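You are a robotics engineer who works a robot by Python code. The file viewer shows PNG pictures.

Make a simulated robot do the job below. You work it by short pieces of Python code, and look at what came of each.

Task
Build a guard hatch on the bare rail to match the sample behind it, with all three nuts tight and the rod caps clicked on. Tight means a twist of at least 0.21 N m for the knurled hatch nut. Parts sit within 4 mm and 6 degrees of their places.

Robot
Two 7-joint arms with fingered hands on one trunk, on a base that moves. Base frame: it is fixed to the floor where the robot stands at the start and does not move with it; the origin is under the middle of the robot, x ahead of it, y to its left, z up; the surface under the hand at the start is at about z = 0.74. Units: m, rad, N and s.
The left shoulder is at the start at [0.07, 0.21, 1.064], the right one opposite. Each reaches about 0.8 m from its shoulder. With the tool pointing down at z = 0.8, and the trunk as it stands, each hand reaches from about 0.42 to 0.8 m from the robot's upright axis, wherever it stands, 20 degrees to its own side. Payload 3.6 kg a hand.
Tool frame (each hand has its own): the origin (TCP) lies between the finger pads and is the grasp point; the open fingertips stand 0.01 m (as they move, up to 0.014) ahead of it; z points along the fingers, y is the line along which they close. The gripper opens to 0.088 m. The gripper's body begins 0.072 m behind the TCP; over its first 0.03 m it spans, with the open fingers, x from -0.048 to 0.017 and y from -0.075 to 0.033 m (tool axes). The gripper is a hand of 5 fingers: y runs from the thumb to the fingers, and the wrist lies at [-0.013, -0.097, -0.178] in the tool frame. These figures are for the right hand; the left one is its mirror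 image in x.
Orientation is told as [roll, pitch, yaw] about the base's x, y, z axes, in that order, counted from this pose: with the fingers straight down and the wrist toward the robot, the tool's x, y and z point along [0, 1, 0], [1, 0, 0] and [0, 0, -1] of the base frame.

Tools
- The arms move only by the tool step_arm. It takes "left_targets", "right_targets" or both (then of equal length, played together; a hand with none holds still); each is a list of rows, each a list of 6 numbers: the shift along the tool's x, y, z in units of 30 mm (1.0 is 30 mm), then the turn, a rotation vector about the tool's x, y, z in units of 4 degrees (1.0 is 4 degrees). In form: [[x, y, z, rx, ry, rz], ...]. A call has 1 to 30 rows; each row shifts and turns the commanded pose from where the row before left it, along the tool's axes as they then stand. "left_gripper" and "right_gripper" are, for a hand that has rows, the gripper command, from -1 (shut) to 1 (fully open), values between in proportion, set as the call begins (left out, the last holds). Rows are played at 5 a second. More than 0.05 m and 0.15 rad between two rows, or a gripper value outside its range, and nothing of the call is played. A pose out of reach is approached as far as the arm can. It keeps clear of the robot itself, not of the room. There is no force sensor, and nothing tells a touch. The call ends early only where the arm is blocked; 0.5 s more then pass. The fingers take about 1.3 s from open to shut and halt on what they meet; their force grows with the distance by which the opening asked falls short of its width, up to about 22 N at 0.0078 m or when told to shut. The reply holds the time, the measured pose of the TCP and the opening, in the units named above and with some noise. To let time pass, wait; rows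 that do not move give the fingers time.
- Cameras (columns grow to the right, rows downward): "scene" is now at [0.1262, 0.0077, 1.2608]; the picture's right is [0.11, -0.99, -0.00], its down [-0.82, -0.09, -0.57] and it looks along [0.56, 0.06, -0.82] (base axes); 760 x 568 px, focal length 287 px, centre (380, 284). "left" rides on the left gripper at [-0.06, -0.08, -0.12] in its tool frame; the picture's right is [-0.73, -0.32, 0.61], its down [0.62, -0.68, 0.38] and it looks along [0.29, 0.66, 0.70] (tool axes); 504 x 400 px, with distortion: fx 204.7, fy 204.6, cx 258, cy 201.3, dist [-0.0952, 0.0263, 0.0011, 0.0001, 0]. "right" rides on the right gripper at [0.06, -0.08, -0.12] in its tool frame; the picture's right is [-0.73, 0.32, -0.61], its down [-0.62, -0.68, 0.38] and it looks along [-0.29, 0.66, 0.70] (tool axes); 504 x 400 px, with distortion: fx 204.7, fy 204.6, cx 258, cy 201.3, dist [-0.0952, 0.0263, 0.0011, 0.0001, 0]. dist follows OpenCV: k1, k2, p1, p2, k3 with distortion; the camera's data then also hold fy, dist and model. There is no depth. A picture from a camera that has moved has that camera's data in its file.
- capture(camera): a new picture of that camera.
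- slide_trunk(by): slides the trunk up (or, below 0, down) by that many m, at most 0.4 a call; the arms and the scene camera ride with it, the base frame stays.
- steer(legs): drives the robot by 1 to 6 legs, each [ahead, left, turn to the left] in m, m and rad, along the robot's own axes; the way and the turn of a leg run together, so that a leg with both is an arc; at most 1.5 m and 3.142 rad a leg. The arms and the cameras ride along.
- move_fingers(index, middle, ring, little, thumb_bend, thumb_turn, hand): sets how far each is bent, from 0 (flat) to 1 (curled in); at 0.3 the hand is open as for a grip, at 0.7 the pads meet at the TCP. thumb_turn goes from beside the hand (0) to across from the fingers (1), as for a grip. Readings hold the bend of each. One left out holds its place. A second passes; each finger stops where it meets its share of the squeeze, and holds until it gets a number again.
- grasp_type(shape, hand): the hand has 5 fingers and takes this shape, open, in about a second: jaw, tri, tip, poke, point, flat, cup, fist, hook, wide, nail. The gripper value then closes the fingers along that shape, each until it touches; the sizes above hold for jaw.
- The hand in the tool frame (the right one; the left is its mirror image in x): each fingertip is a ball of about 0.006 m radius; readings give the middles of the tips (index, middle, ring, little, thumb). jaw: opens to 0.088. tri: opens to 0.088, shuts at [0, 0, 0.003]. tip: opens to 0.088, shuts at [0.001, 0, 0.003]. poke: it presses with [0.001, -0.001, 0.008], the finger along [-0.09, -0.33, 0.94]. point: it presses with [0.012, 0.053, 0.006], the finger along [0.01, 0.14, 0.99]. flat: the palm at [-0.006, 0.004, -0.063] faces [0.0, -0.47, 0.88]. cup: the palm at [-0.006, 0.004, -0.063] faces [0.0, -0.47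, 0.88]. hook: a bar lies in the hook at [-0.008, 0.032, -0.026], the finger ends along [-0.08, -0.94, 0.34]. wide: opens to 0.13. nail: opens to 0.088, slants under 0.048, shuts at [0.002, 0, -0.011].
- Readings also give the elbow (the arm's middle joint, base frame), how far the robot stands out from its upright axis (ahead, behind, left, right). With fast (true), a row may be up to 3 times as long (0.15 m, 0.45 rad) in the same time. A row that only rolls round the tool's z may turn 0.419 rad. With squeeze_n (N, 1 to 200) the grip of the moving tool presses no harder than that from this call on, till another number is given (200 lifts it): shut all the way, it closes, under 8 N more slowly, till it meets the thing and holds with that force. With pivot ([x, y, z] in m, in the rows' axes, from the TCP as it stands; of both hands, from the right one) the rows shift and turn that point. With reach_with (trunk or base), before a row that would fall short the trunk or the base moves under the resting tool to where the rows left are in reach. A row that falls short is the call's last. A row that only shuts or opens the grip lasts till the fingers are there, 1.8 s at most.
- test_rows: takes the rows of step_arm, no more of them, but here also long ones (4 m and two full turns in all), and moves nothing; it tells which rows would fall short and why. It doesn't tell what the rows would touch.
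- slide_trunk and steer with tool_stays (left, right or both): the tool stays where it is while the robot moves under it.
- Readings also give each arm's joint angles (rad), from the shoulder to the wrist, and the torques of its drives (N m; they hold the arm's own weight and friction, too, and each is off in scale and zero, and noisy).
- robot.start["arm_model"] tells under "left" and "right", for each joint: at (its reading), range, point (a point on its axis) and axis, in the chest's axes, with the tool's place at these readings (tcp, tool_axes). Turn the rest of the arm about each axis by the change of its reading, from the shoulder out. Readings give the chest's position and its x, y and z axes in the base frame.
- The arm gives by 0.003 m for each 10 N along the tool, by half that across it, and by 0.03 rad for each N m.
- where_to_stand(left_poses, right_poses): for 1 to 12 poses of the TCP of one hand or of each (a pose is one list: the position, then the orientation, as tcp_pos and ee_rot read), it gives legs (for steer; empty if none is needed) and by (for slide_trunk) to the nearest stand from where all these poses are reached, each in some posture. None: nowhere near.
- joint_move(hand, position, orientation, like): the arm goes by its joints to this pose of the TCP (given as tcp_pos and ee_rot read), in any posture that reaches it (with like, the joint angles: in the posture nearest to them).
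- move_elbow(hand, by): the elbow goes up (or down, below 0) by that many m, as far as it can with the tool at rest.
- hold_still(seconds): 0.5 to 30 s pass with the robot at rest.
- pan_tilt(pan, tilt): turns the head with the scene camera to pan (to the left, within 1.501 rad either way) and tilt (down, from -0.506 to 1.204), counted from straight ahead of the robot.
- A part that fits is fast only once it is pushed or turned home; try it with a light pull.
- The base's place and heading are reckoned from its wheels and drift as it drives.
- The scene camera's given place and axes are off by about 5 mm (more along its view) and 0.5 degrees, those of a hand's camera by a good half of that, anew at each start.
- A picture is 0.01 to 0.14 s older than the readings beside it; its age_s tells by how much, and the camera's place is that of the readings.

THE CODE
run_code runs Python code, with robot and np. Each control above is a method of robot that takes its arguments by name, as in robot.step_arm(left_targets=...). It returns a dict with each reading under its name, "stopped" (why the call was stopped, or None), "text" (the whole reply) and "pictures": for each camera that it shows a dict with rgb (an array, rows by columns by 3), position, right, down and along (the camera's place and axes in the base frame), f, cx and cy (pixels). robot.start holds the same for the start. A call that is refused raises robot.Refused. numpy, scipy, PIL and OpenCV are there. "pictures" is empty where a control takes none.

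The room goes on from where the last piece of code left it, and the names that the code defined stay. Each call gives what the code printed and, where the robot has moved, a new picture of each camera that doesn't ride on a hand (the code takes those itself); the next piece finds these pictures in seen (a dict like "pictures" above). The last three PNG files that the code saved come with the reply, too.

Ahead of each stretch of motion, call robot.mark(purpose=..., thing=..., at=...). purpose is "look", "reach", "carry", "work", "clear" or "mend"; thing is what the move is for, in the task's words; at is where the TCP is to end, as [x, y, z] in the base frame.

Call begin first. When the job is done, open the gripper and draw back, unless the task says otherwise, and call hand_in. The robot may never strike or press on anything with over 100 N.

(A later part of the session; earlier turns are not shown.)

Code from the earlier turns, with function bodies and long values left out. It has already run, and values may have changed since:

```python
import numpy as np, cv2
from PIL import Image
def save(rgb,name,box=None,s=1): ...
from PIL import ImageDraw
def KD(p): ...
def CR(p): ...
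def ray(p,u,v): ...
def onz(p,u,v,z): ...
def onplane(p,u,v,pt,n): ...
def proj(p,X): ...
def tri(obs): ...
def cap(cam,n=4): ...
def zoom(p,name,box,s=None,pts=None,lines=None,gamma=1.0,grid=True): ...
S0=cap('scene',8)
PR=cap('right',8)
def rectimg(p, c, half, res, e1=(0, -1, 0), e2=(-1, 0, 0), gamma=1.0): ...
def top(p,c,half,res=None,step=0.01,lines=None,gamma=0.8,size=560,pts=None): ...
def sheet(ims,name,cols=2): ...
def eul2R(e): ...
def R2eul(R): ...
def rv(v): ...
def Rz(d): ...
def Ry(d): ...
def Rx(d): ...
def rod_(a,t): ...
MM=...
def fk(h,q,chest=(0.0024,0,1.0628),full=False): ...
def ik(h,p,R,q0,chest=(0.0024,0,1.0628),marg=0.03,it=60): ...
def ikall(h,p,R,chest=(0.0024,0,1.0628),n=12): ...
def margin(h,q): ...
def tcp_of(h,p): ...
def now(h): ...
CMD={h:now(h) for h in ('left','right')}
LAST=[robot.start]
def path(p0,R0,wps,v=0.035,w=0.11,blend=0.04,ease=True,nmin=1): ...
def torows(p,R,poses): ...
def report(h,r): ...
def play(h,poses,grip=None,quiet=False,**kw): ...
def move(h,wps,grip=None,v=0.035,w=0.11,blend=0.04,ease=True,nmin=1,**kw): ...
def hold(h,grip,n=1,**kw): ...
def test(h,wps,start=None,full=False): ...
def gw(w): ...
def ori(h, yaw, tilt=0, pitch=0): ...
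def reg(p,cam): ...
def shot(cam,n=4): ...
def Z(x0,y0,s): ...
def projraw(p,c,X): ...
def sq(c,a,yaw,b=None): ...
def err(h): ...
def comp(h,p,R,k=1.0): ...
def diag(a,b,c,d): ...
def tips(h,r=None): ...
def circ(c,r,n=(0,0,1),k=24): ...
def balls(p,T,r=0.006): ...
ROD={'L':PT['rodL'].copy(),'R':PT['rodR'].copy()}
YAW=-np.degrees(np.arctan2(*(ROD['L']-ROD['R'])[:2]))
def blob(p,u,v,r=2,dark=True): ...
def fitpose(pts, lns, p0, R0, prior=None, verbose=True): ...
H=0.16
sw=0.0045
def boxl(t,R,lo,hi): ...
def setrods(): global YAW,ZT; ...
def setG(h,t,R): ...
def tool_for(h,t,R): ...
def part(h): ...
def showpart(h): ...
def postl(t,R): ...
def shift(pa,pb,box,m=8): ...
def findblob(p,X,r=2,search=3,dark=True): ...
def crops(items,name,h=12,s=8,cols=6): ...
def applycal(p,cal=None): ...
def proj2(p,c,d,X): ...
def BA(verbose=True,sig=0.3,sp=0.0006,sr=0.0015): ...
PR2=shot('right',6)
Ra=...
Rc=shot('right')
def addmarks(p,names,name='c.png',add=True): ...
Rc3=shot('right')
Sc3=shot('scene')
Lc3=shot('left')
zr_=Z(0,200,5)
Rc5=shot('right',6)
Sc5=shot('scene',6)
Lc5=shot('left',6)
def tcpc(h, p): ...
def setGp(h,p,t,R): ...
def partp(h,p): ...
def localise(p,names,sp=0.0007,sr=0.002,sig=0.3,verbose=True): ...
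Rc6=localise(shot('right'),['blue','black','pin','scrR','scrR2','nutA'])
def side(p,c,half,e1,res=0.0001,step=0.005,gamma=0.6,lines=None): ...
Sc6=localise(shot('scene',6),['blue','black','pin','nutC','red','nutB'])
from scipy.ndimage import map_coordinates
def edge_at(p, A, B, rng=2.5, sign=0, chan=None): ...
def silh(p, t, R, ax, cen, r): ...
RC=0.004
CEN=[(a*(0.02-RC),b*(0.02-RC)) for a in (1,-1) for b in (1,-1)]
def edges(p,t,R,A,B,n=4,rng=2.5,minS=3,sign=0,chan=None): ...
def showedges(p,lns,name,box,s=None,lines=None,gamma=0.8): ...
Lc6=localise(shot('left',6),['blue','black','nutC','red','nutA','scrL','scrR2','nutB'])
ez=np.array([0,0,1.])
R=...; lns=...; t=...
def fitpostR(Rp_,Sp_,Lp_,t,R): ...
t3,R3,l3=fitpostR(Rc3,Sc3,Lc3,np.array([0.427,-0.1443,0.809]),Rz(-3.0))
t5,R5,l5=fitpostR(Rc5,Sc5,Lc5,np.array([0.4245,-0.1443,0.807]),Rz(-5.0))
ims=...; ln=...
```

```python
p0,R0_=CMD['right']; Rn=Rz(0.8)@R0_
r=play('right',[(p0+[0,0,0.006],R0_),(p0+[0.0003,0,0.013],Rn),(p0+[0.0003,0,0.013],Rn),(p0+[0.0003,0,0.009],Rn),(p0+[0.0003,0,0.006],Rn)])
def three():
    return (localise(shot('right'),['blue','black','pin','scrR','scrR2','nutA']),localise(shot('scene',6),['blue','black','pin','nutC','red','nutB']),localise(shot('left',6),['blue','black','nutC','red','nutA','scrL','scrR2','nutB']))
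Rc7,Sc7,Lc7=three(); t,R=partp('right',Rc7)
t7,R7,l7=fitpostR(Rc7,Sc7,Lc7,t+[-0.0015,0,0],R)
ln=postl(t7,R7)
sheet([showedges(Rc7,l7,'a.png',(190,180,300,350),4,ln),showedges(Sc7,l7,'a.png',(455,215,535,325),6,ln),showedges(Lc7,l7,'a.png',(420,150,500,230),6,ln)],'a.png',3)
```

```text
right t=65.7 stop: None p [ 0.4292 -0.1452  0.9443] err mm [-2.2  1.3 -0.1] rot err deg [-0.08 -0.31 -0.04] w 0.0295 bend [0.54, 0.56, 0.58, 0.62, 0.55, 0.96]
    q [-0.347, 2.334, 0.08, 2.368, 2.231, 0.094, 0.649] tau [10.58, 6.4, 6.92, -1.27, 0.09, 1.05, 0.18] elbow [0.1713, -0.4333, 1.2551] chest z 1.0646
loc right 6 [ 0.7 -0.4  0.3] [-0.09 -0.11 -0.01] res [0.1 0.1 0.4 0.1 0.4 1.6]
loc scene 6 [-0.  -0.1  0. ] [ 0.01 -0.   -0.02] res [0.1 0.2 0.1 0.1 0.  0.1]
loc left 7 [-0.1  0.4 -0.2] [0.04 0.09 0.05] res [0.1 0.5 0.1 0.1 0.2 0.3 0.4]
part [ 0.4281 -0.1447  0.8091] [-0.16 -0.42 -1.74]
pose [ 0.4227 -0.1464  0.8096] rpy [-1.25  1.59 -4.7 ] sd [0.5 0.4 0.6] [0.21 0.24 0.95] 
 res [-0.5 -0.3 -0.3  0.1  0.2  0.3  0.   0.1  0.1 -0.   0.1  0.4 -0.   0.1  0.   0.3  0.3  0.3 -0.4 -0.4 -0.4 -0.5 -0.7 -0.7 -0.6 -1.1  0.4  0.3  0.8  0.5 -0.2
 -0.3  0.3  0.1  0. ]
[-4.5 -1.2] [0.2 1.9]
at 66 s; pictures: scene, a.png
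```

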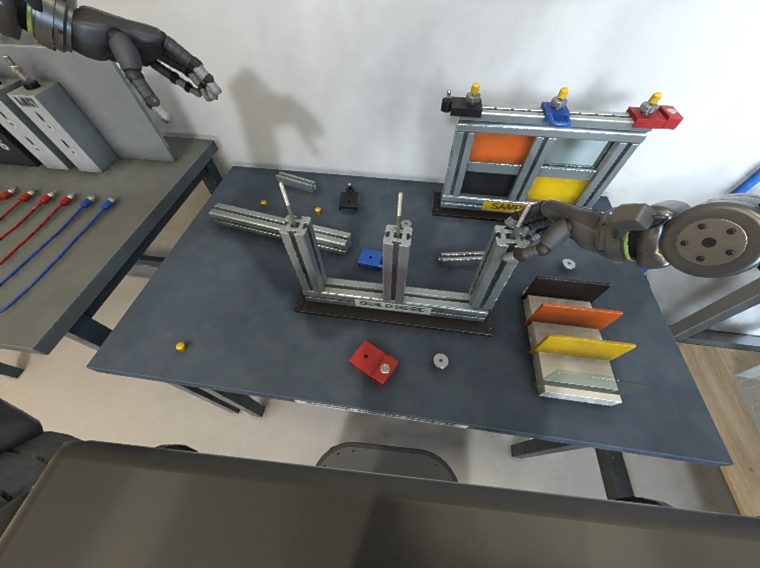

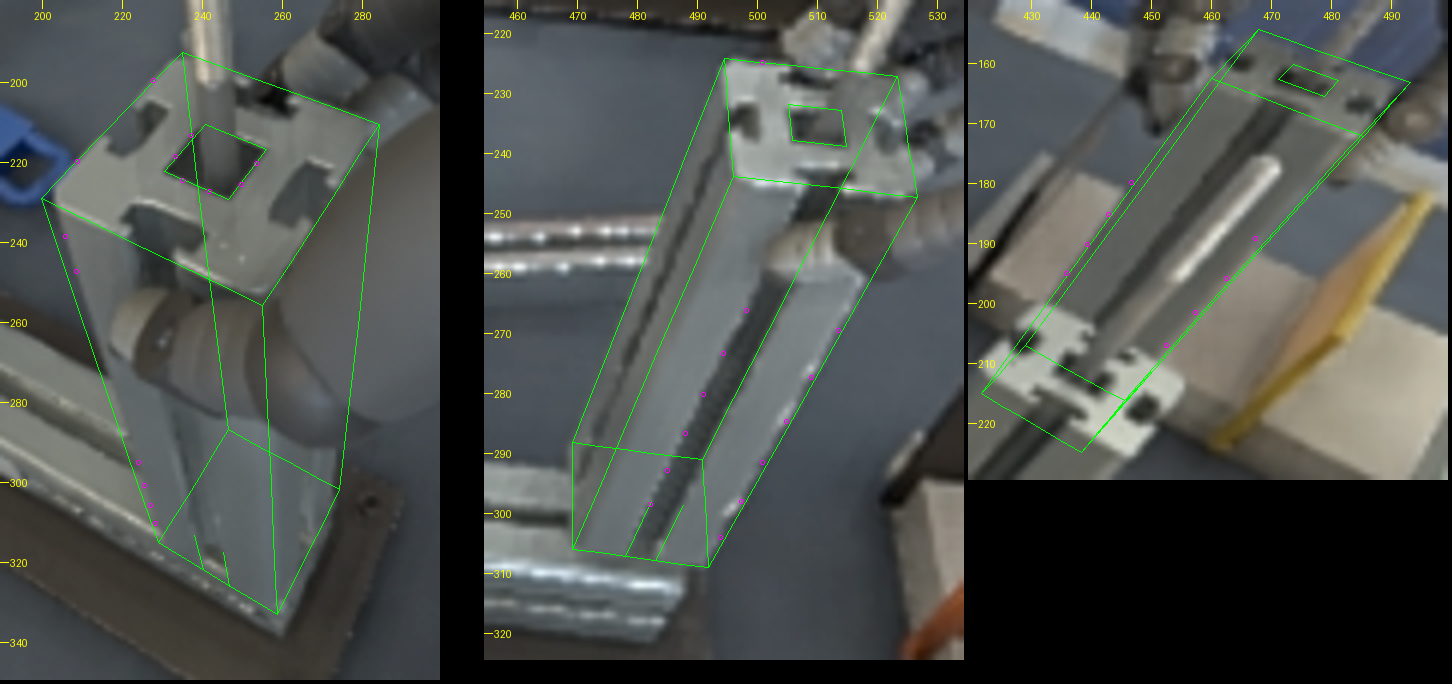

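```python
def nudge(h,t,R,t1,R1,n=2,quiet=False):
    # move the held part from (t,R) to (t1,R1), relative to the commanded pose
    p0,R0_=CMD[h]; pt,Rt=now(h); dR=R1@R.T; pn=np.array(t1)+dR@(pt-t)
    return play(h,path(p0,R0_,[(p0+pn-pt,dR@R0_)],nmin=n,ease=False,v=0.01,w=0.04),quiet=quiet)
r=nudge('right',t7,R7,np.array([*ROD['R'][:2],0.809])+[-0.0005,0,0],Rz(-3.0))
Rc8,Sc8,Lc8=three(); setGp('right',Rc7,t7,R7); t,R=partp('right',Rc8)
t8,R8,l8=fitpostR(Rc8,Sc8,Lc8,t+[-0.001,0,0],R)
ln=postl(t8,R8)
sheet([showedges(Rc8,l8,'a.png',(190,180,300,350),4,ln),showedges(Sc8,l8,'a.png',(455,215,535,325),6,ln),showedges(Lc8,l8,'a.png',(420,150,500,230),6,ln)],'a.png',3)
```

```text
right t=66.5 stop: None p [ 0.4306 -0.1476  0.9447] err mm [-0.9  0.3  0.7] rot err deg [ 0.15  0.24 -0.24] w 0.0294 bend [0.54, 0.56, 0.59, 0.62, 0.55, 0.96]
    q [-0.363, 2.25, 0.098, 2.358, 2.187, 0.059, 0.625] tau [10.63, 7.38, 7.57, -1.09, 0.04, 1.1, 0.14] elbow [0.1658, -0.4481, 1.2394] chest z 1.0646
loc right 6 [ 0.1 -0.2 -0.3] [-0.11  0.03 -0.14] res [0.2 0.2 0.2 0.2 0.4 0.4]
loc scene 6 [-0.2 -0.1  0.1] [ 0.03 -0.03 -0.01] res [0.  0.1 0.2 0.1 0.2 0.1]
loc left 7 [ 0.   0.4 -0.2] [ 0.02  0.06 -0.  ] res [0.  0.5 0.  0.1 0.2 0.3 0.5]
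part [ 0.4256 -0.1458  0.8091] [ 0.16  0.7  -3.3 ]
pose [ 0.423  -0.1459  0.8093] rpy [-0.16  1.81 -3.36] sd [0.4 0.4 0.5] [0.21 0.24 0.93] 
 res [-0.4 -0.1 -0.2 -0.2  0.2  0.3  0.3 -0.   0.   0.2  0.1  0.2  0.2 -0.2  0.   0.1  0.2  0.2  0.2 -0.2 -0.2 -0.2 -0.1 -0.4 -0.4 -0.7 -1.   0.3  0.2  0.9  0.5
 -0.2 -0.3  0.2  0.   0.3]
[-4.2 -0.7] [ 0.9 -0.6]
at 67 s; pictures: scene, a.png
```

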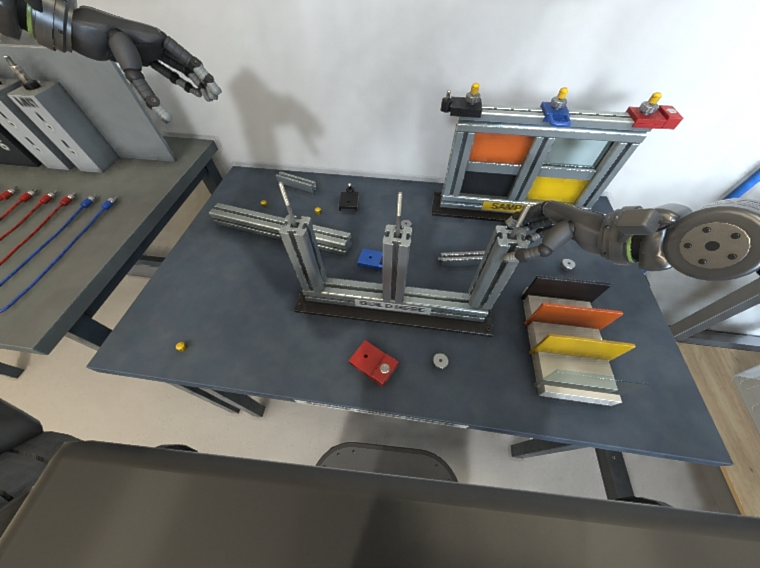

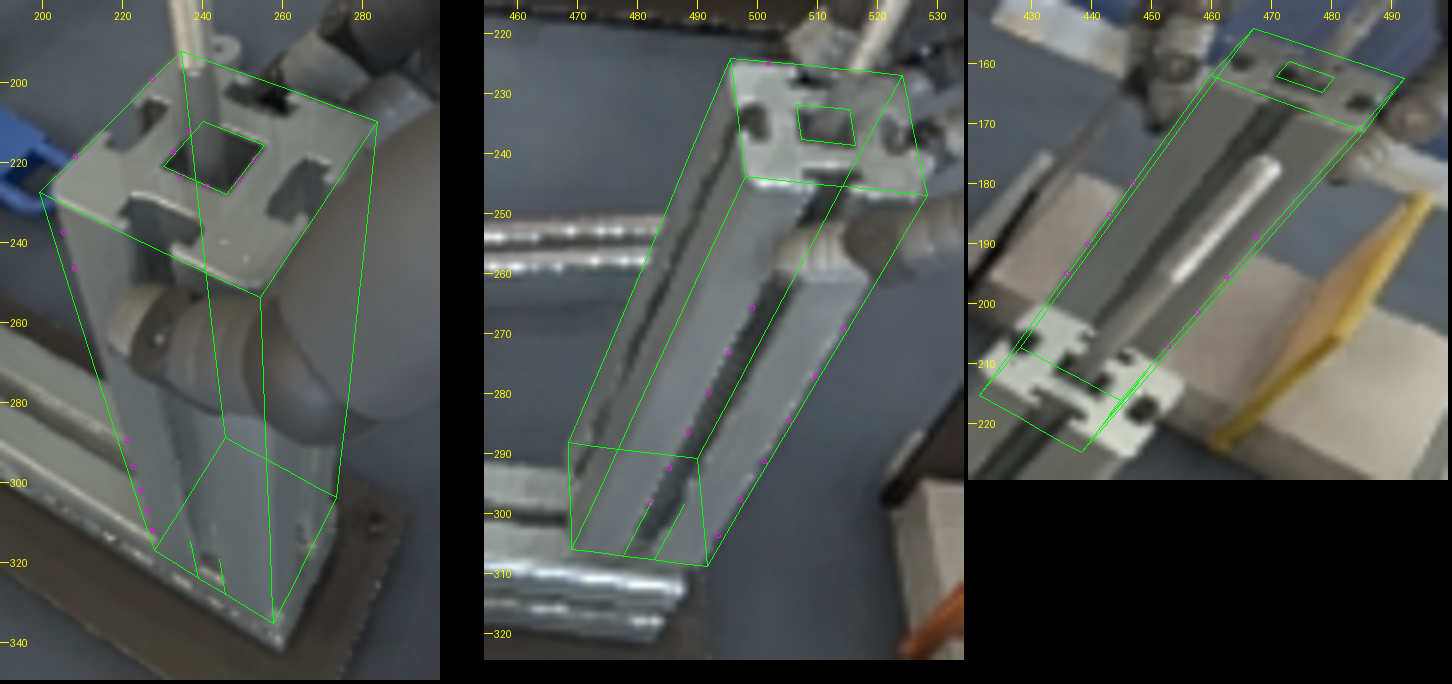

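```python
p0,R0_=CMD['right']
r=play('right',path(p0,R0_,[(p0+[-0.0008,0.0004,0],Ry(-2.5)@R0_)],nmin=2,ease=False))
Rc9,Sc9,Lc9=three(); setGp('right',Rc8,t8,R8); t,R=partp('right',Rc9)
t9,R9,l9=fitpostR(Rc9,Sc9,Lc9,t8+[0.002,0,0],Ry(-0.8)@R8)
ln=postl(t9,R9)
sheet([showedges(Rc9,l9,'a.png',(190,180,300,350),4,ln),showedges(Sc9,l9,'a.png',(455,215,535,325),6,ln),showedges(Lc9,l9,'a.png',(420,150,500,230),6,ln)],'a.png',3)
```

```text
right t=67.5 stop: None p [ 0.4275 -0.1471  0.9437] err mm [-3.2  0.4 -0.3] rot err deg [ 0.08  0.32 -0.18] w 0.0293 bend [0.54, 0.56, 0.59, 0.62, 0.55, 0.95]
    q [-0.354, 2.281, 0.063, 2.379, 2.182, 0.14, 0.604] tau [11.8, 7.79, 6.7, -1.0, 0.06, 1.47, 0.11] elbow [0.1671, -0.4395, 1.2428] chest z 1.0646
loc right 6 [ 1.8  0.  -0.2] [-0.03 -0.09 -0.08] res [0.2 0.2 0.4 0.1 0.3 2.4]
loc scene 6 [-0.  -0.1  0. ] [ 0.03 -0.02 -0.03] res [0.  0.1 0.1 0.1 0.  0.1]
loc left 7 [-0.   0.3 -0.2] [0.04 0.08 0.05] res [0.1 0.3 0.1 0.2 0.2 0.3 0.5]
part [ 0.4279 -0.1449  0.8084] [-0.02 -0.73 -3.25]
pose [ 0.4243 -0.1429  0.809 ] rpy [ 0.68  0.76 -4.81] sd [0.5 0.4 0.5] [0.21 0.27 0.96] 
 res [-0.1 -1.5 -0.1  0.2  0.2  0.   0.1  0.1  0.2  0.3  0.2  0.1  0.1 -0.   0.2  0.2  0.2 -0.4 -0.4 -0.4 -0.5 -0.7 -0.6 -0.5 -0.9  0.3  0.3  0.7  0.5 -0.2 -0.3
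  0.3  0.2 -0.1]
[-2.9  2.3] [-1.   0.3]
at 68 s; pictures: scene, a.png
```

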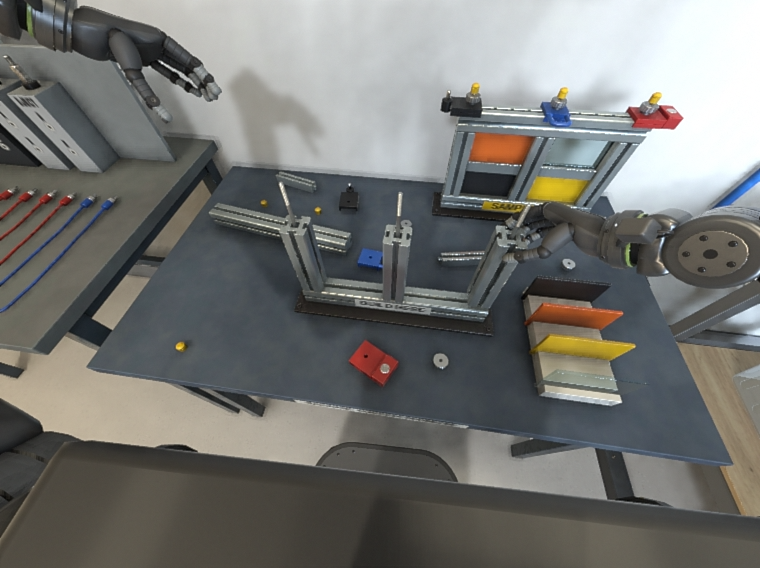

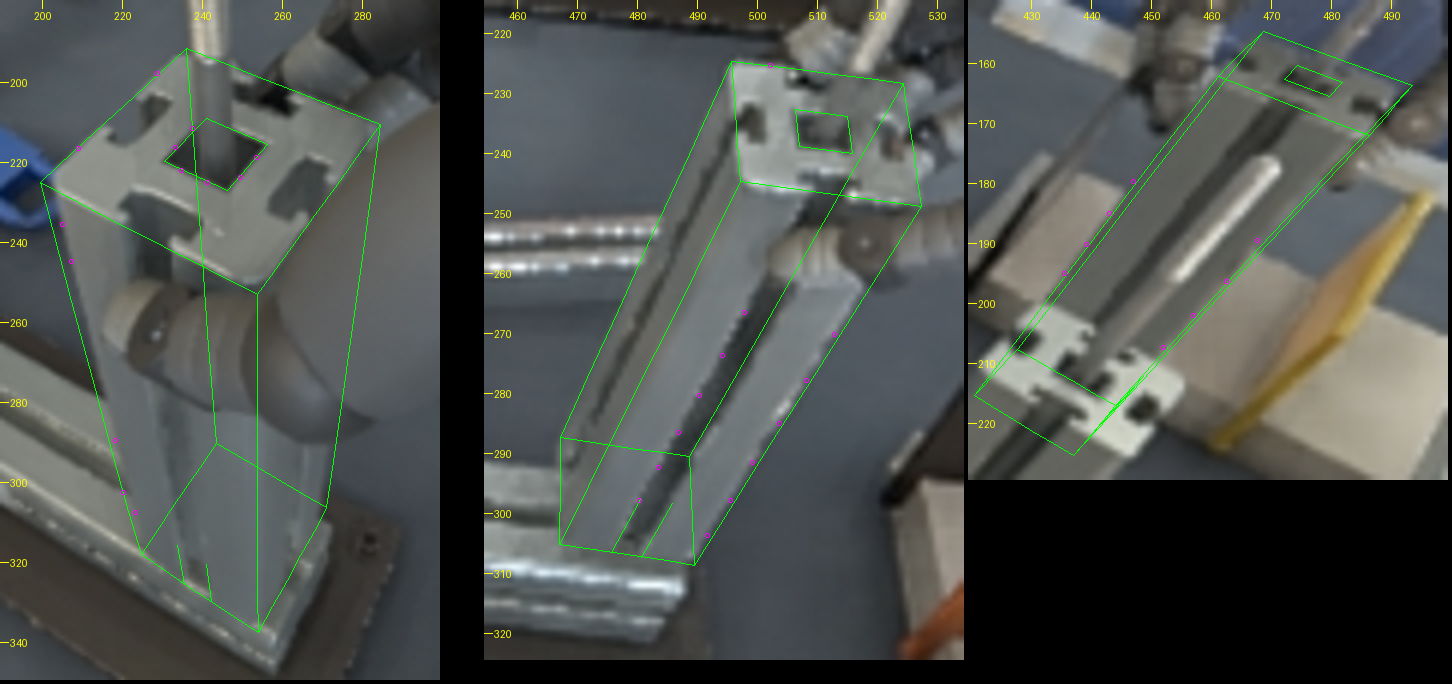

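```python
p0,R0_=CMD['right']
dR=Rz(1.5)@Ry(-0.55)@Rx(-0.85)
p1=p0+[0.0004,-0.0002,0]
r=play('right',[(p1,dR@R0_),(p1+[0,0,-0.001],dR@R0_)])
Rc9,Sc9,Lc9=three()
t10,R10,l9=fitpostR(Rc9,Sc9,Lc9,t9+[0.002,-0.002,-0.001],dR@R9)
```

```text
right t=68.2 stop: None p [ 0.4289 -0.1475  0.9442] err mm [-2.1  0.2  1.2] rot err deg [ 0.3   0.21 -0.08] w 0.0293 bend [0.54, 0.56, 0.59, 0.62, 0.55, 0.95]
    q [-0.361, 2.244, 0.086, 2.367, 2.149, 0.096, 0.593] tau [10.64, 7.31, 7.38, -1.3, 0.0, 1.33, 0.05] elbow [0.1647, -0.4495, 1.2384] chest z 1.0646
loc right 6 [ 1.1 -0.2 -0.4] [-0.1  -0.04 -0.04] res [0.2 0.3 0.1 0.1 0.4 2.2]
loc scene 6 [-0.2 -0.1  0. ] [ 0.04 -0.02 -0.02] res [0.1 0.1 0.2 0.1 0.1 0.1]
loc left 7 [ 0.   0.4 -0.2] [0.03 0.07 0.01] res [0.1 0.5 0.  0.1 0.2 0.3 0.4]
pose [ 0.4266 -0.1456  0.809 ] rpy [-0.09 -0.04 -2.53] sd [0.5 0.4 0.5] [0.21 0.24 0.93] 
 res [-0.2 -0.4  0.2 -0.3  0.2  0.3  0.3  0.2  0.1 -0.   0.2  0.1 -0.3  0.1  0.2 -0.   0.1  0.2 -0.2 -0.2 -0.1 -0.2 -0.4 -0.4 -0.5 -0.9  0.2  0.3  0.7  0.5 -0.2
 -0.3  0.2  0.   0.1]
[-0.6 -0.4] [-0.7 -0.2]
at 68 s; pictures: scene
```

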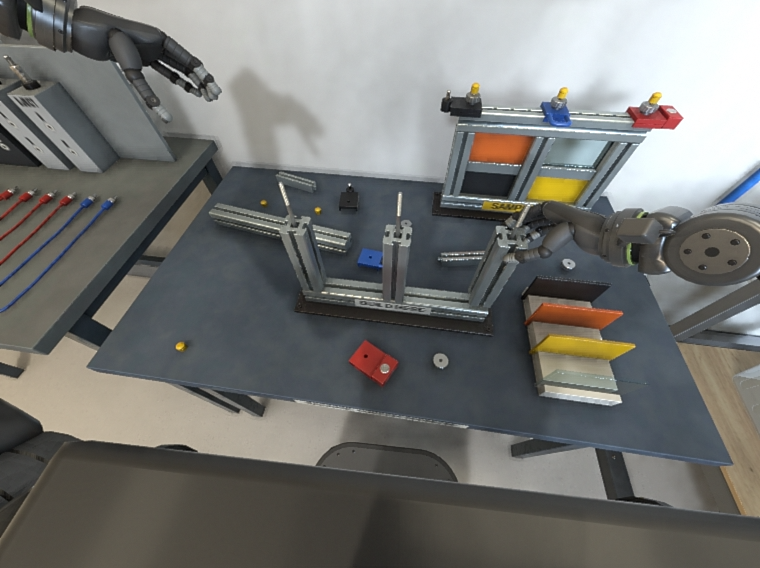

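```python
setGp('right',Rc9,t10,R10)
robot.mark(purpose='carry',thing='third post',at=[0.429,-0.147,0.924])
p0,R0_=CMD['right']; tau0=np.array(LAST[0]['right_joint torques'])
r=move('right',[(p0+[0,0,-0.0085],R0_)],v=0.004,ease=False)
dt=np.array(r['right_joint torques'])-tau0; print(dt)
if abs(dt[5])<0.7:
    r=move('right',[(p0+[0,0,-0.0205],R0_)],v=0.005,ease=False)
Rc10=localise(shot('right'),['blue','black','pin','scrR','scrR2','nutA']); t,R=partp('right',Rc10)
print(shift(Rc9,Rc10,(208,208,245,245)))
```

```text
right t=69.2 stop: None p [ 0.4294 -0.1478  0.9348] err mm [-1.7 -0.1  0.3] rot err deg [ 0.16  0.17 -0.02] w 0.0292 bend [0.54, 0.56, 0.59, 0.62, 0.55, 0.96]
    q [-0.394, 2.26, 0.082, 2.365, 2.145, 0.131, 0.585] tau [11.03, 7.82, 7.28, -1.32, 0.08, 1.42, 0.06] elbow [0.1727, -0.4457, 1.2367] chest z 1.0646
[ 0.39  0.51 -0.1  -0.02  0.08  0.09  0.01]
right t=70.1 stop: None p [ 0.43   -0.1483  0.9259] err mm [-1.1 -0.6  3.4] rot err deg [ 0.22  0.04 -0.04] w 0.0292 bend [0.54, 0.56, 0.59, 0.62, 0.55, 0.96]
    q [-0.435, 2.269, 0.079, 2.36, 2.138, 0.168, 0.572] tau [8.02, 7.43, 5.18, -0.48, -0.27, 0.31, -0.14] elbow [0.1807, -0.4426, 1.2331] chest z 1.0645
loc right 6 [ 0.1  0.6 -0.3] [ 0.04  0.04 -0.05] res [0.1 0.2 0.4 0.1 0.3 0.9]
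part [ 0.4266 -0.1452  0.7907] [-0.02 -0.13 -2.51]
(array([ 0.2144, -0.155 ]), np.float32(0.97925687))
at 70 s; pictures: scene
```

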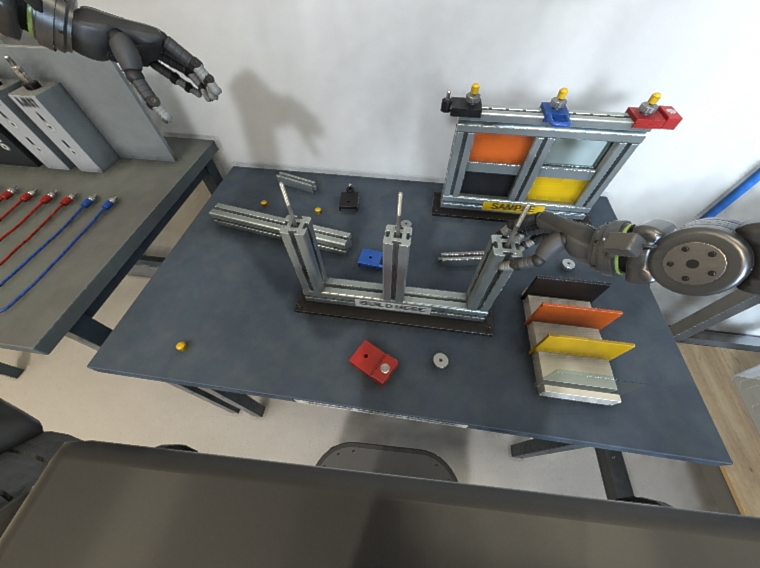

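```python
ZR=0.790
for n,a,b in (('oL',(320,441),(520,604)),('oR',(800,492),(792,759)),('yL',(357,629),(390,773)),('yR',(874,687),(696,921)),('kR',(726,322),(871,620))):
    print(n,*tri([(S0,*Z(490,230,6)(*a)),(PR,*zr_(*b))]))
sheet([top(p,(0.38,-0.313,0.826),(0.1,0.12),size=620,step=0.02) for p in (Sc9,PR2,Rc)],'a.png',3)
e1=Rz(YAW)@[0,-1,0]
sheet([side(Sc9,np.array([x,y,0.79]),(0.08,0.055),e1,res=0.00028,step=0.01,gamma=0.8) for x,y in ((0.471,-0.316),(0.410,-0.314),(0.350,-0.3115),(0.289,-0.309))],'b.png')
sheet([side(p,np.array([0.757,-0.19,0.87]),(0.12,0.11),e1,res=0.0004,step=0.01,gamma=0.8) for p in (Ra,Sc9)],'c.png')
```

```text
oL [ 0.4121 -0.2474  0.8275] [0.0014 0.0014]
oR [ 0.4063 -0.3799  0.8284] [0.0004 0.0004]
yL [ 0.352  -0.2459  0.8262] [0.0002 0.0002]
yR [ 0.3463 -0.3769  0.8289] [0.0001 0.0001]
kR [ 0.4674 -0.3821  0.8261] [0.0004 0.0004]
at 70 s; pictures: a.png, b.png, c.png
```

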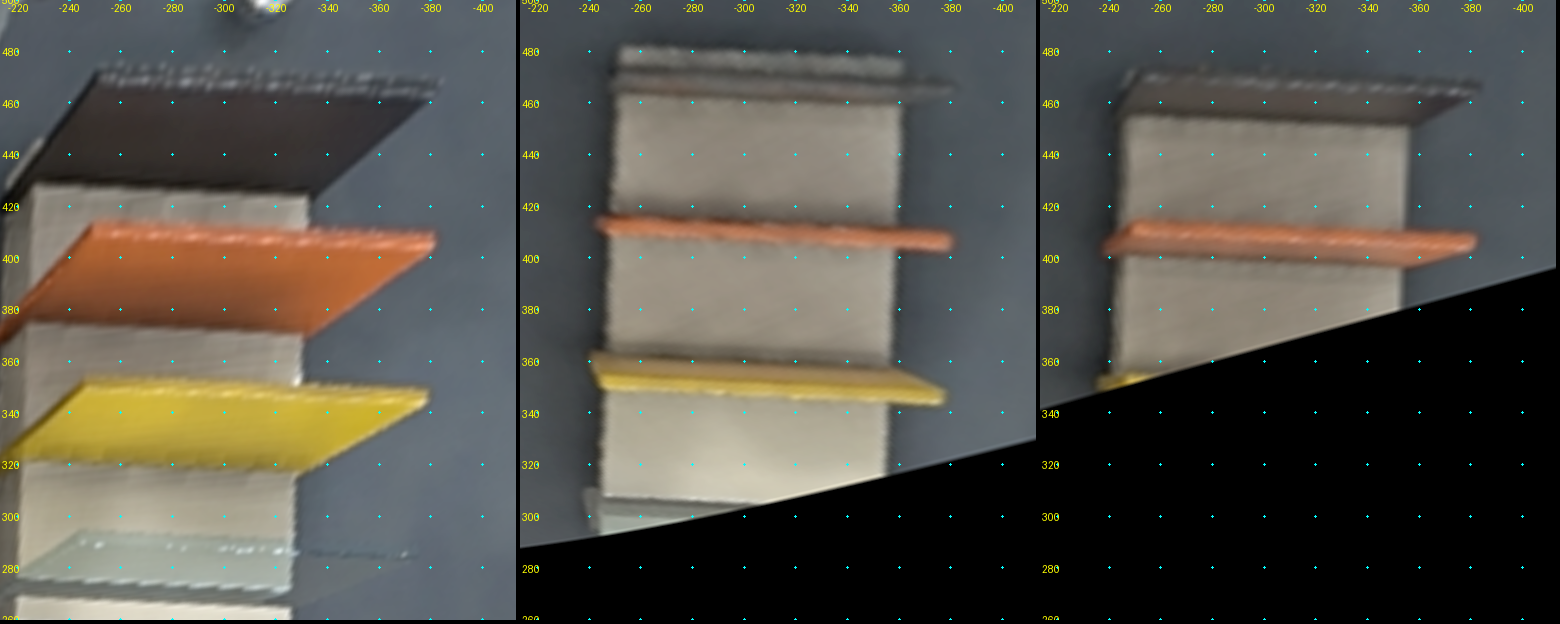

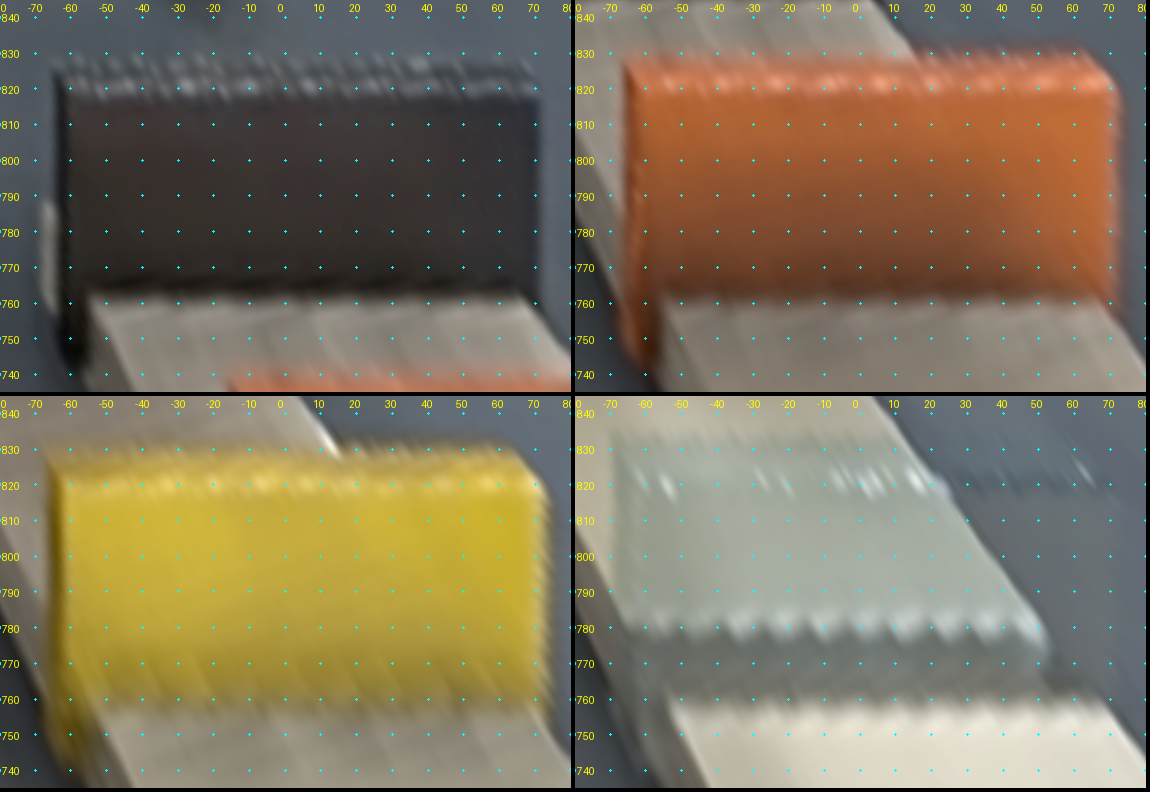

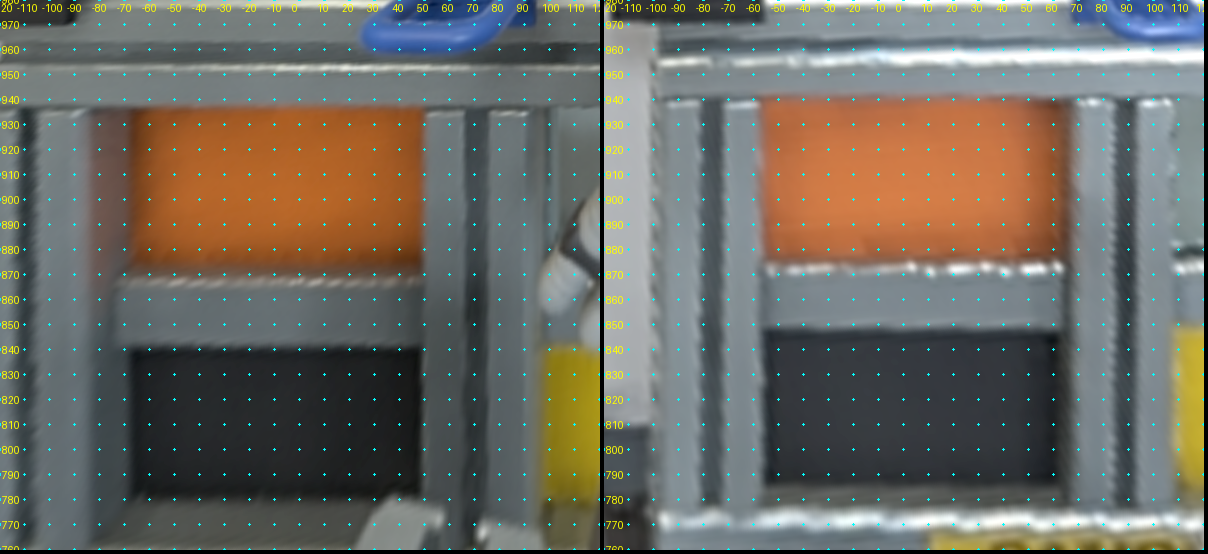

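```python
robot.mark(purpose='clear',thing='third post',at=[0.435,-0.21,0.985])
p0,R0_=CMD['right']
r=play('right',[(p0+[0,0,0.002],R0_)]*4,grip=gw(0.064),quiet=True)
Rv=ori('right',YAW,0)
PAN={'black':np.array([0.4695,-0.3165,0.8255]),'orange':np.array([0.4095,-0.3145,0.8255]),'yellow':np.array([0.3495,-0.312,0.8255]),'clear':np.array([0.2895,-0.3095,0.8255])}
gp=lambda n:PAN[n]+Rv@[0.005,0.001,0.014]
BAY={'L':(ROD['L']+ROD['M'])/2,'R':(ROD['R']+ROD['M'])/2}
r=move('right',[(p0+R0_@[0,0,-0.06],R0_)],quiet=True,ease=False)
wp=[((0.462,-0.30,0.95),ori('right',YAW,12)),(gp('black')+[0,0,0.045],Rv)]
bl=np.array([*BAY['L'][:2],0])+Rv@[0.005,0,0]
r=test('right',wp+[(gp('black'),Rv),(gp('black')+[0,0,0.1],Rv),((0.45,-0.2,1.11),Rv),(bl+[0,0,1.11],Rv),(bl+[0,0,1.02],Rv),(bl+[0,0,0.848],Rv)])
robot.mark(purpose='reach',thing='black panel',at=[float(a) for a in gp('black')])
r=move('right',wp,grip=gw(0.034),blend=0.05)
Ra=shot('right'); save(Ra['rgb'],'a.png',None,2.5)
top(Ra,PAN['black'],(0.09,0.03),size=1200,lines=[sq(PAN['black'],0.005,YAW,0.133)]).save('b.png')
```

```text
right hand would fall short: row 6, 7, 8 (row 6: joint 2, 6 at its end (1 is at the shoulder); short by 0.171 m and 0.0 rad; another posture of the arm reaches the last pose; with reach_with the robot looks for a place from which the rows are in reach)
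right fingertips at the last pose, as now bent (base frame): [[0.474, 0.101, 0.843], [0.473, 0.086, 0.844], [0.473, 0.073, 0.847], [0.473, 0.06, 0.859], [0.397, 0.101, 0.846]]
right t=74.8 stop: None p [ 0.4703 -0.3126  0.8577] err mm [-0.5 -1.1  1.2] rot err deg [ 0.21  0.05 -0.05] w 0.0327 bend [0.54, 0.55, 0.54, 0.54, 0.55, 1.0]
    q [-0.476, 2.244, 0.061, 2.21, 0.904, -0.546, 1.52] tau [11.11, 7.95, 6.87, -1.19, -0.43, 0.19, 0.03] elbow [0.183, -0.4492, 1.2221] chest z 1.0639
at 75 s; pictures: scene, a.png, b.png
```

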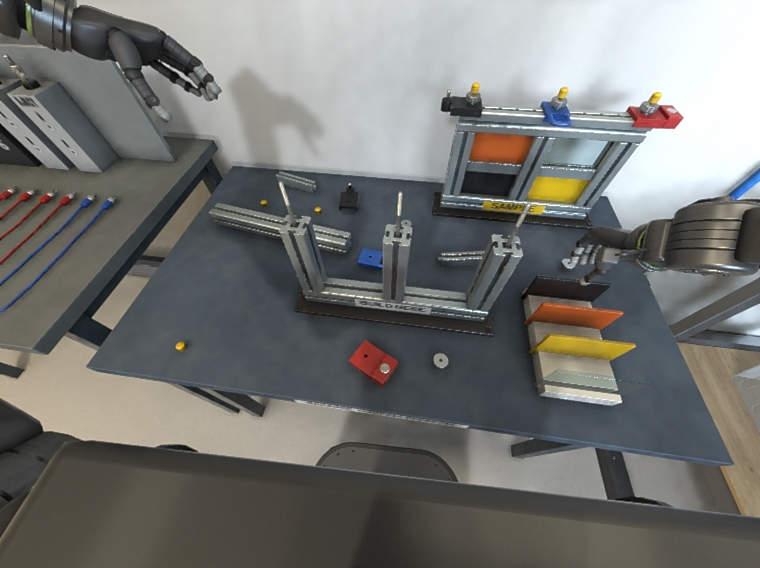

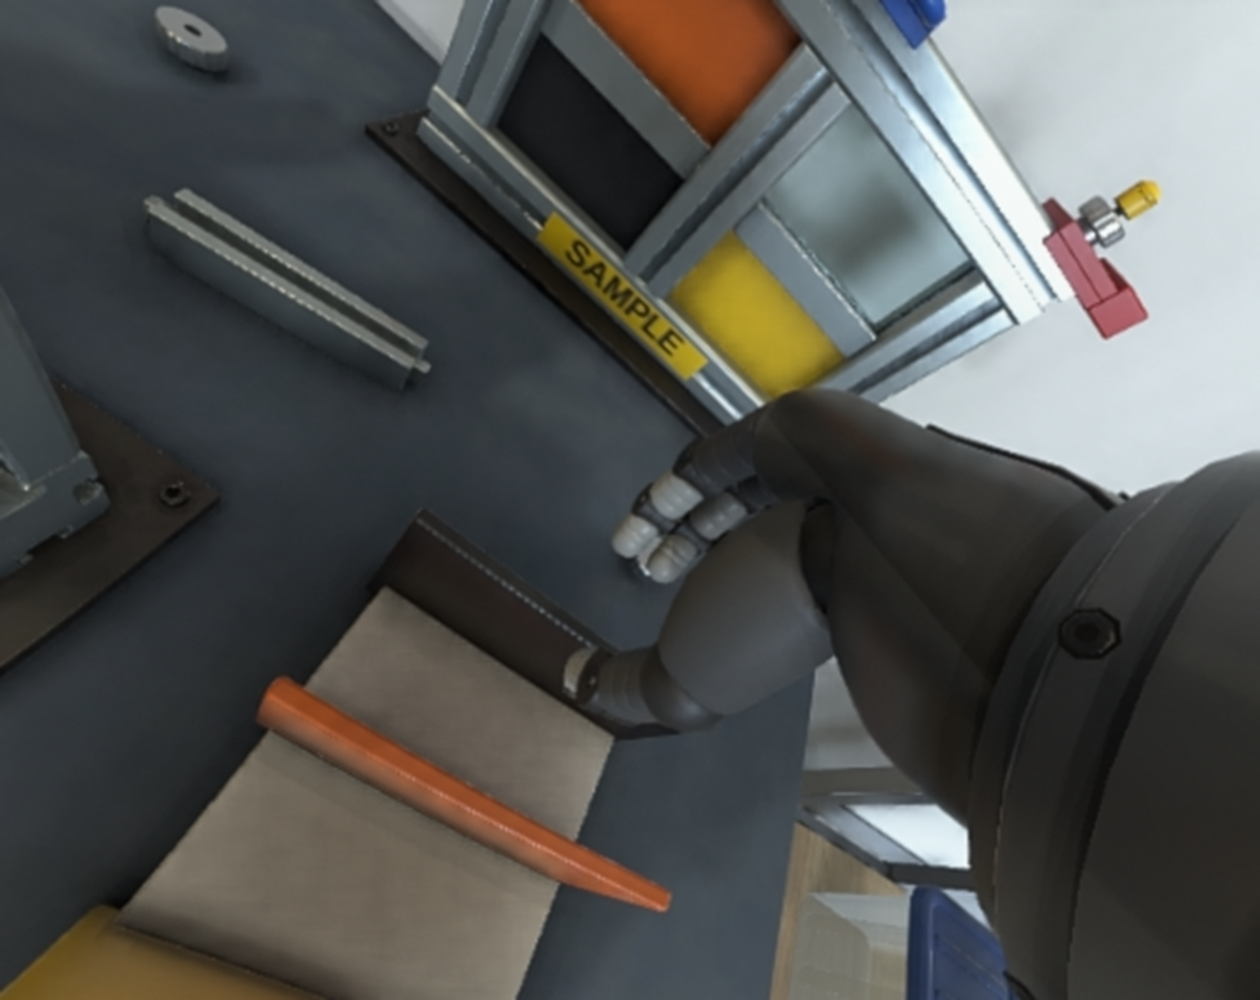

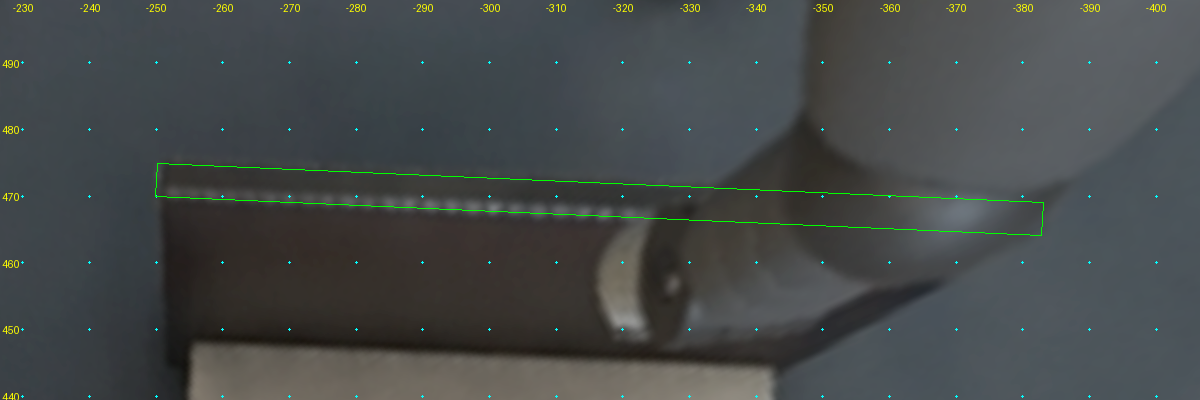

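```python
def best(h,p,R,dz=0,dx=0,q0=None,n=6):
    ch=(0.0024+dx,0,1.0628+dz); m=MM[h]
    seeds=[m['at'],np.array([-0.5,2.2,0.3,2.1,1.5,-0.5,1.0]),np.array([-0.3,1.2,0.8,2.0,1.2,-1.0,1.0]),np.array([-0.8,2.3,0.9,1.3,2.3,-1.0,0.0]),np.array([0.3,0.6,0.3,1.5,0.3,-0.9,1.0])]
    for mg in (0.35,0.2,0.1,0.02):
        for s in ([q0] if q0 is not None else [])+seeds:
            q,e=ik(h,np.array(p,float),R,s,ch,marg=mg,it=40)
            if e<1e-3: return mg,q
    return 0,None
for dz in (0,0.06,0.12,0.18):
    print('dz',dz)
    for nm,p,R in [('Lbay hi',bl+[0,0,1.11],Rv),('Lbay 1.03',bl+[0,0,1.03],Rv),('front',bl+[-0.06,0,1.03],Rv),('Lbay 1.03 t10',bl+[0,0,1.03],ori('right',YAW,10)),('Lbay low',bl+[0,0,0.848],Rv),('Rbay hi',(0.43,-0.06,1.11),Rv),('Rbay',(0.43,-0.06,1.03),Rv),('Rbay low',(0.43,-0.06,0.848),Rv),('clear',gp('clear'),Rv),('yellow',gp('yellow'),Rv),('xbar',(0.56,-0.145,0.765),Rv)]:
        mg,q=best('right',p,R,dz); print('  ',nm,mg,None if q is None else np.round(q,2))
```

```text
dz 0
   Lbay hi 0.2 [ 2.63 -0.02 -1.98  1.58  2.02 -1.21  1.46]
   Lbay 1.03 0.2 [ 2.43 -0.   -1.93  1.74  1.74 -1.21  1.7 ]
   front 0.2 [ 2.55 -0.01 -1.88  1.9   1.82 -1.21  1.84]
   Lbay 1.03 t10 0.35 [ 2.44  0.09 -1.95  1.85  1.67 -1.06  1.84]
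   Lbay low 0.2 [ 2.06 -0.12 -2.1   1.85  1.27 -1.16  2.11]
   Rbay hi 0.2 [ 2.7   0.48 -2.06  1.99  1.88 -1.21  1.38]
   Rbay 0.2 [ 2.52  0.51 -2.04  2.17  1.62 -1.19  1.62]
   Rbay low 0.2 [ 2.05  0.42 -2.19  2.29  0.99 -1.21  2.06]
   clear 0 None
   yellow 0 None
   xbar 0.35 [ 1.69  0.65 -2.12  1.81  0.8  -0.96  1.59]
dz 0.06
   Lbay hi 0.2 [ 2.48  0.   -1.93  1.71  1.81 -1.21  1.65]
   Lbay 1.03 0.2 [ 2.32 -0.03 -1.97  1.82  1.59 -1.19  1.85]
   front 0.2 [ 2.41 -0.05 -1.9   1.98  1.63 -1.21  2.02]
   Lbay 1.03 t10 0.35 [ 2.32  0.07 -1.98  1.93  1.48 -1.05  2.01]
   Lbay low 0.2 [ 1.91 -0.16 -2.18  1.81  1.12 -1.16  2.19]
   Rbay hi 0.2 [ 2.58  0.5  -2.05  2.13  1.7  -1.18  1.56]
   Rbay 0.2 [ 2.36  0.5  -2.05  2.25  1.41 -1.2   1.78]
   Rbay low 0.2 [ 1.96  0.33 -2.33  2.24  0.81 -1.16  2.22]
   clear 0 None
   yellow 0.02 [-0.07  1.65 -0.59  2.48  0.34 -0.9   1.45]
   xbar 0.35 [ 1.3   0.69 -1.78  1.71  0.61 -1.04  1.44]
dz 0.12
   Lbay hi 0.2 [ 2.36 -0.01 -1.95  1.8   1.64 -1.2   1.81]
   Lbay 1.03 0.2 [ 2.19 -0.06 -2.02  1.86  1.43 -1.17  1.99]
   front 0.2 [ 2.27 -0.1  -1.96  2.02  1.46 -1.21  2.17]
   Lbay 1.03 t10 0.35 [ 2.19  0.03 -2.04  1.96  1.29 -1.05  2.15]
   Lbay low 0 None
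   Rbay hi 0.2 [ 2.41  0.51 -2.04  2.23  1.48 -1.19  1.73]
   Rbay 0.2 [ 2.2   0.48 -2.1   2.29  1.19 -1.21  1.93]
   Rbay low 0.2 [ 1.76  0.31 -2.36  2.14  0.65 -1.19  2.25]
   clear 0.02 [-0.    1.6  -1.01  2.47 -0.11 -0.9   1.69]
   yellow 0.1 [-0.4   1.37 -0.33  2.34  0.23 -0.91  1.26]
   xbar 0.35 [ 0.93  0.63 -1.44  1.57  0.42 -1.04  1.26]
dz 0.18
   Lbay hi 0.2 [ 2.24 -0.05 -2.01  1.85  1.48 -1.17  1.95]
   Lbay 1.03 0.2 [ 2.07 -0.11 -2.1   1.85  1.27 -1.16  2.11]
   front 0.2 [ 2.15 -0.18 -2.06  2.02  1.3  -1.19  2.3 ]
   Lbay 1.03 t10 0.35 [ 2.06 -0.02 -2.12  1.95  1.11 -1.05  2.28]
   Lbay low 0.2 [ 1.55 -0.2  -2.3   1.6   0.85 -1.16  2.24]
   Rbay hi 0.2 [ 2.25  0.49 -2.08  2.28  1.26 -1.21  1.88]
   Rbay 0.2 [ 2.06  0.43 -2.19  2.29  0.99 -1.21  2.06]
   Rbay low 0.2 [ 1.57  0.3  -2.36  2.01  0.5  -1.2   2.25]
   clear 0.2 [-0.78  0.99 -0.08  2.29  0.03 -0.82  1.01]
   yellow 0.2 [-0.4   1.12 -0.37  2.17  0.14 -0.85  1.09]
   xbar 0.35 [ 0.52  0.44 -0.91  1.38  0.18 -0.99  0.9 ]
at 75 s; pictures: none, as the robot has not moved
```

```python
def track(h,wps,dz=0,dx=0,q0=None,start=None,marg=0.03,verbose=True):
    q=np.array(q0 if q0 is not None else LAST[0][h+'_joint angles']); ch=(0.0024+dx,0,LAST[0]['chest position'][2]+dz); p,R=start or CMD[h]; out=[]
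    q,e=ik(h,p,R,q,ch,marg)
    for w_ in wps:
        worst=0
        for a,b in path(p,R,[w_],ease=False):
            q,e=ik(h,a,b,q,ch,marg,it=30); worst=max(worst,e)
        p,R=np.array(w_[0],float),w_[1]; out.append(round(worst*1000))
    if verbose: print(out,np.round(q,2))
    return out,q
for tl in (0,10):
  R_=ori('right',YAW,tl); b_=np.array([*BAY['L'][:2],0])+[0,0.005+0.001*tl,0]
  wp=[(gp('black'),R_),(gp('black')+[0,0,0.08],R_),((0.37,-0.25,1.0),R_),((0.37,0.0,1.03),R_),(b_+[-0.03,0,1.03],R_),(b_+[0,0,1.03],R_),(b_+[0,0,0.848],R_)]
  for dz in (0,0.1,0.2): print(tl,dz,end=' '); track('right',wp,dz)
  test('right',wp)
```

```text
0 0 [0, 0, 9, 52, 132, 133, 176] [-1.12  2.54  1.29  2.42  1.11 -1.38  1.95]
0 0.1 [0, 0, 34, 59, 143, 146, 229] [-1.12  2.54  1.12  2.48  0.96 -1.38  2.06]
0 0.2 [76, 51, 21, 85, 163, 164, 255] [-1.12  2.54  0.77  2.23  0.82 -0.68  1.98]
right hand would fall short: row 3, 4, 5, 6, 7 (row 3: joint 4 at its end (1 is at the shoulder); short by 0.019 m and 0.0 rad; another posture of the arm reaches the last pose; with reach_with the robot looks for a place from which the rows are in reach)
right fingertips at the last pose, as now bent (base frame): [[0.458, 0.102, 0.843], [0.458, 0.087, 0.844], [0.458, 0.074, 0.846], [0.459, 0.061, 0.857], [0.412, 0.099, 0.844]]
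10 0 [0, 0, 6, 25, 118, 122, 178] [-1.12  2.54  1.3   2.47  1.05 -1.38  2.11]
10 0.1 [0, 0, 27, 39, 138, 144, 235] [-1.12  2.54  1.16  2.48  0.96 -1.38  2.16]
10 0.2 [75, 50, 13, 65, 151, 152, 248] [-1.12  2.54  0.74  2.22  0.71 -0.59  2.14]
right hand would fall short: row 4, 5, 6, 7 (row 4: joint 4 at its end (1 is at the shoulder); short by 0.252 m and 0.0 rad; another posture of the arm reaches the last pose; with reach_with the robot looks for a place from which the rows are in reach)
right fingertips at the last pose, as now bent (base frame): [[0.459, 0.113, 0.844], [0.458, 0.098, 0.843], [0.458, 0.085, 0.842], [0.459, 0.07, 0.851], [0.412, 0.11, 0.844]]
at 75 s; pictures: scene
```

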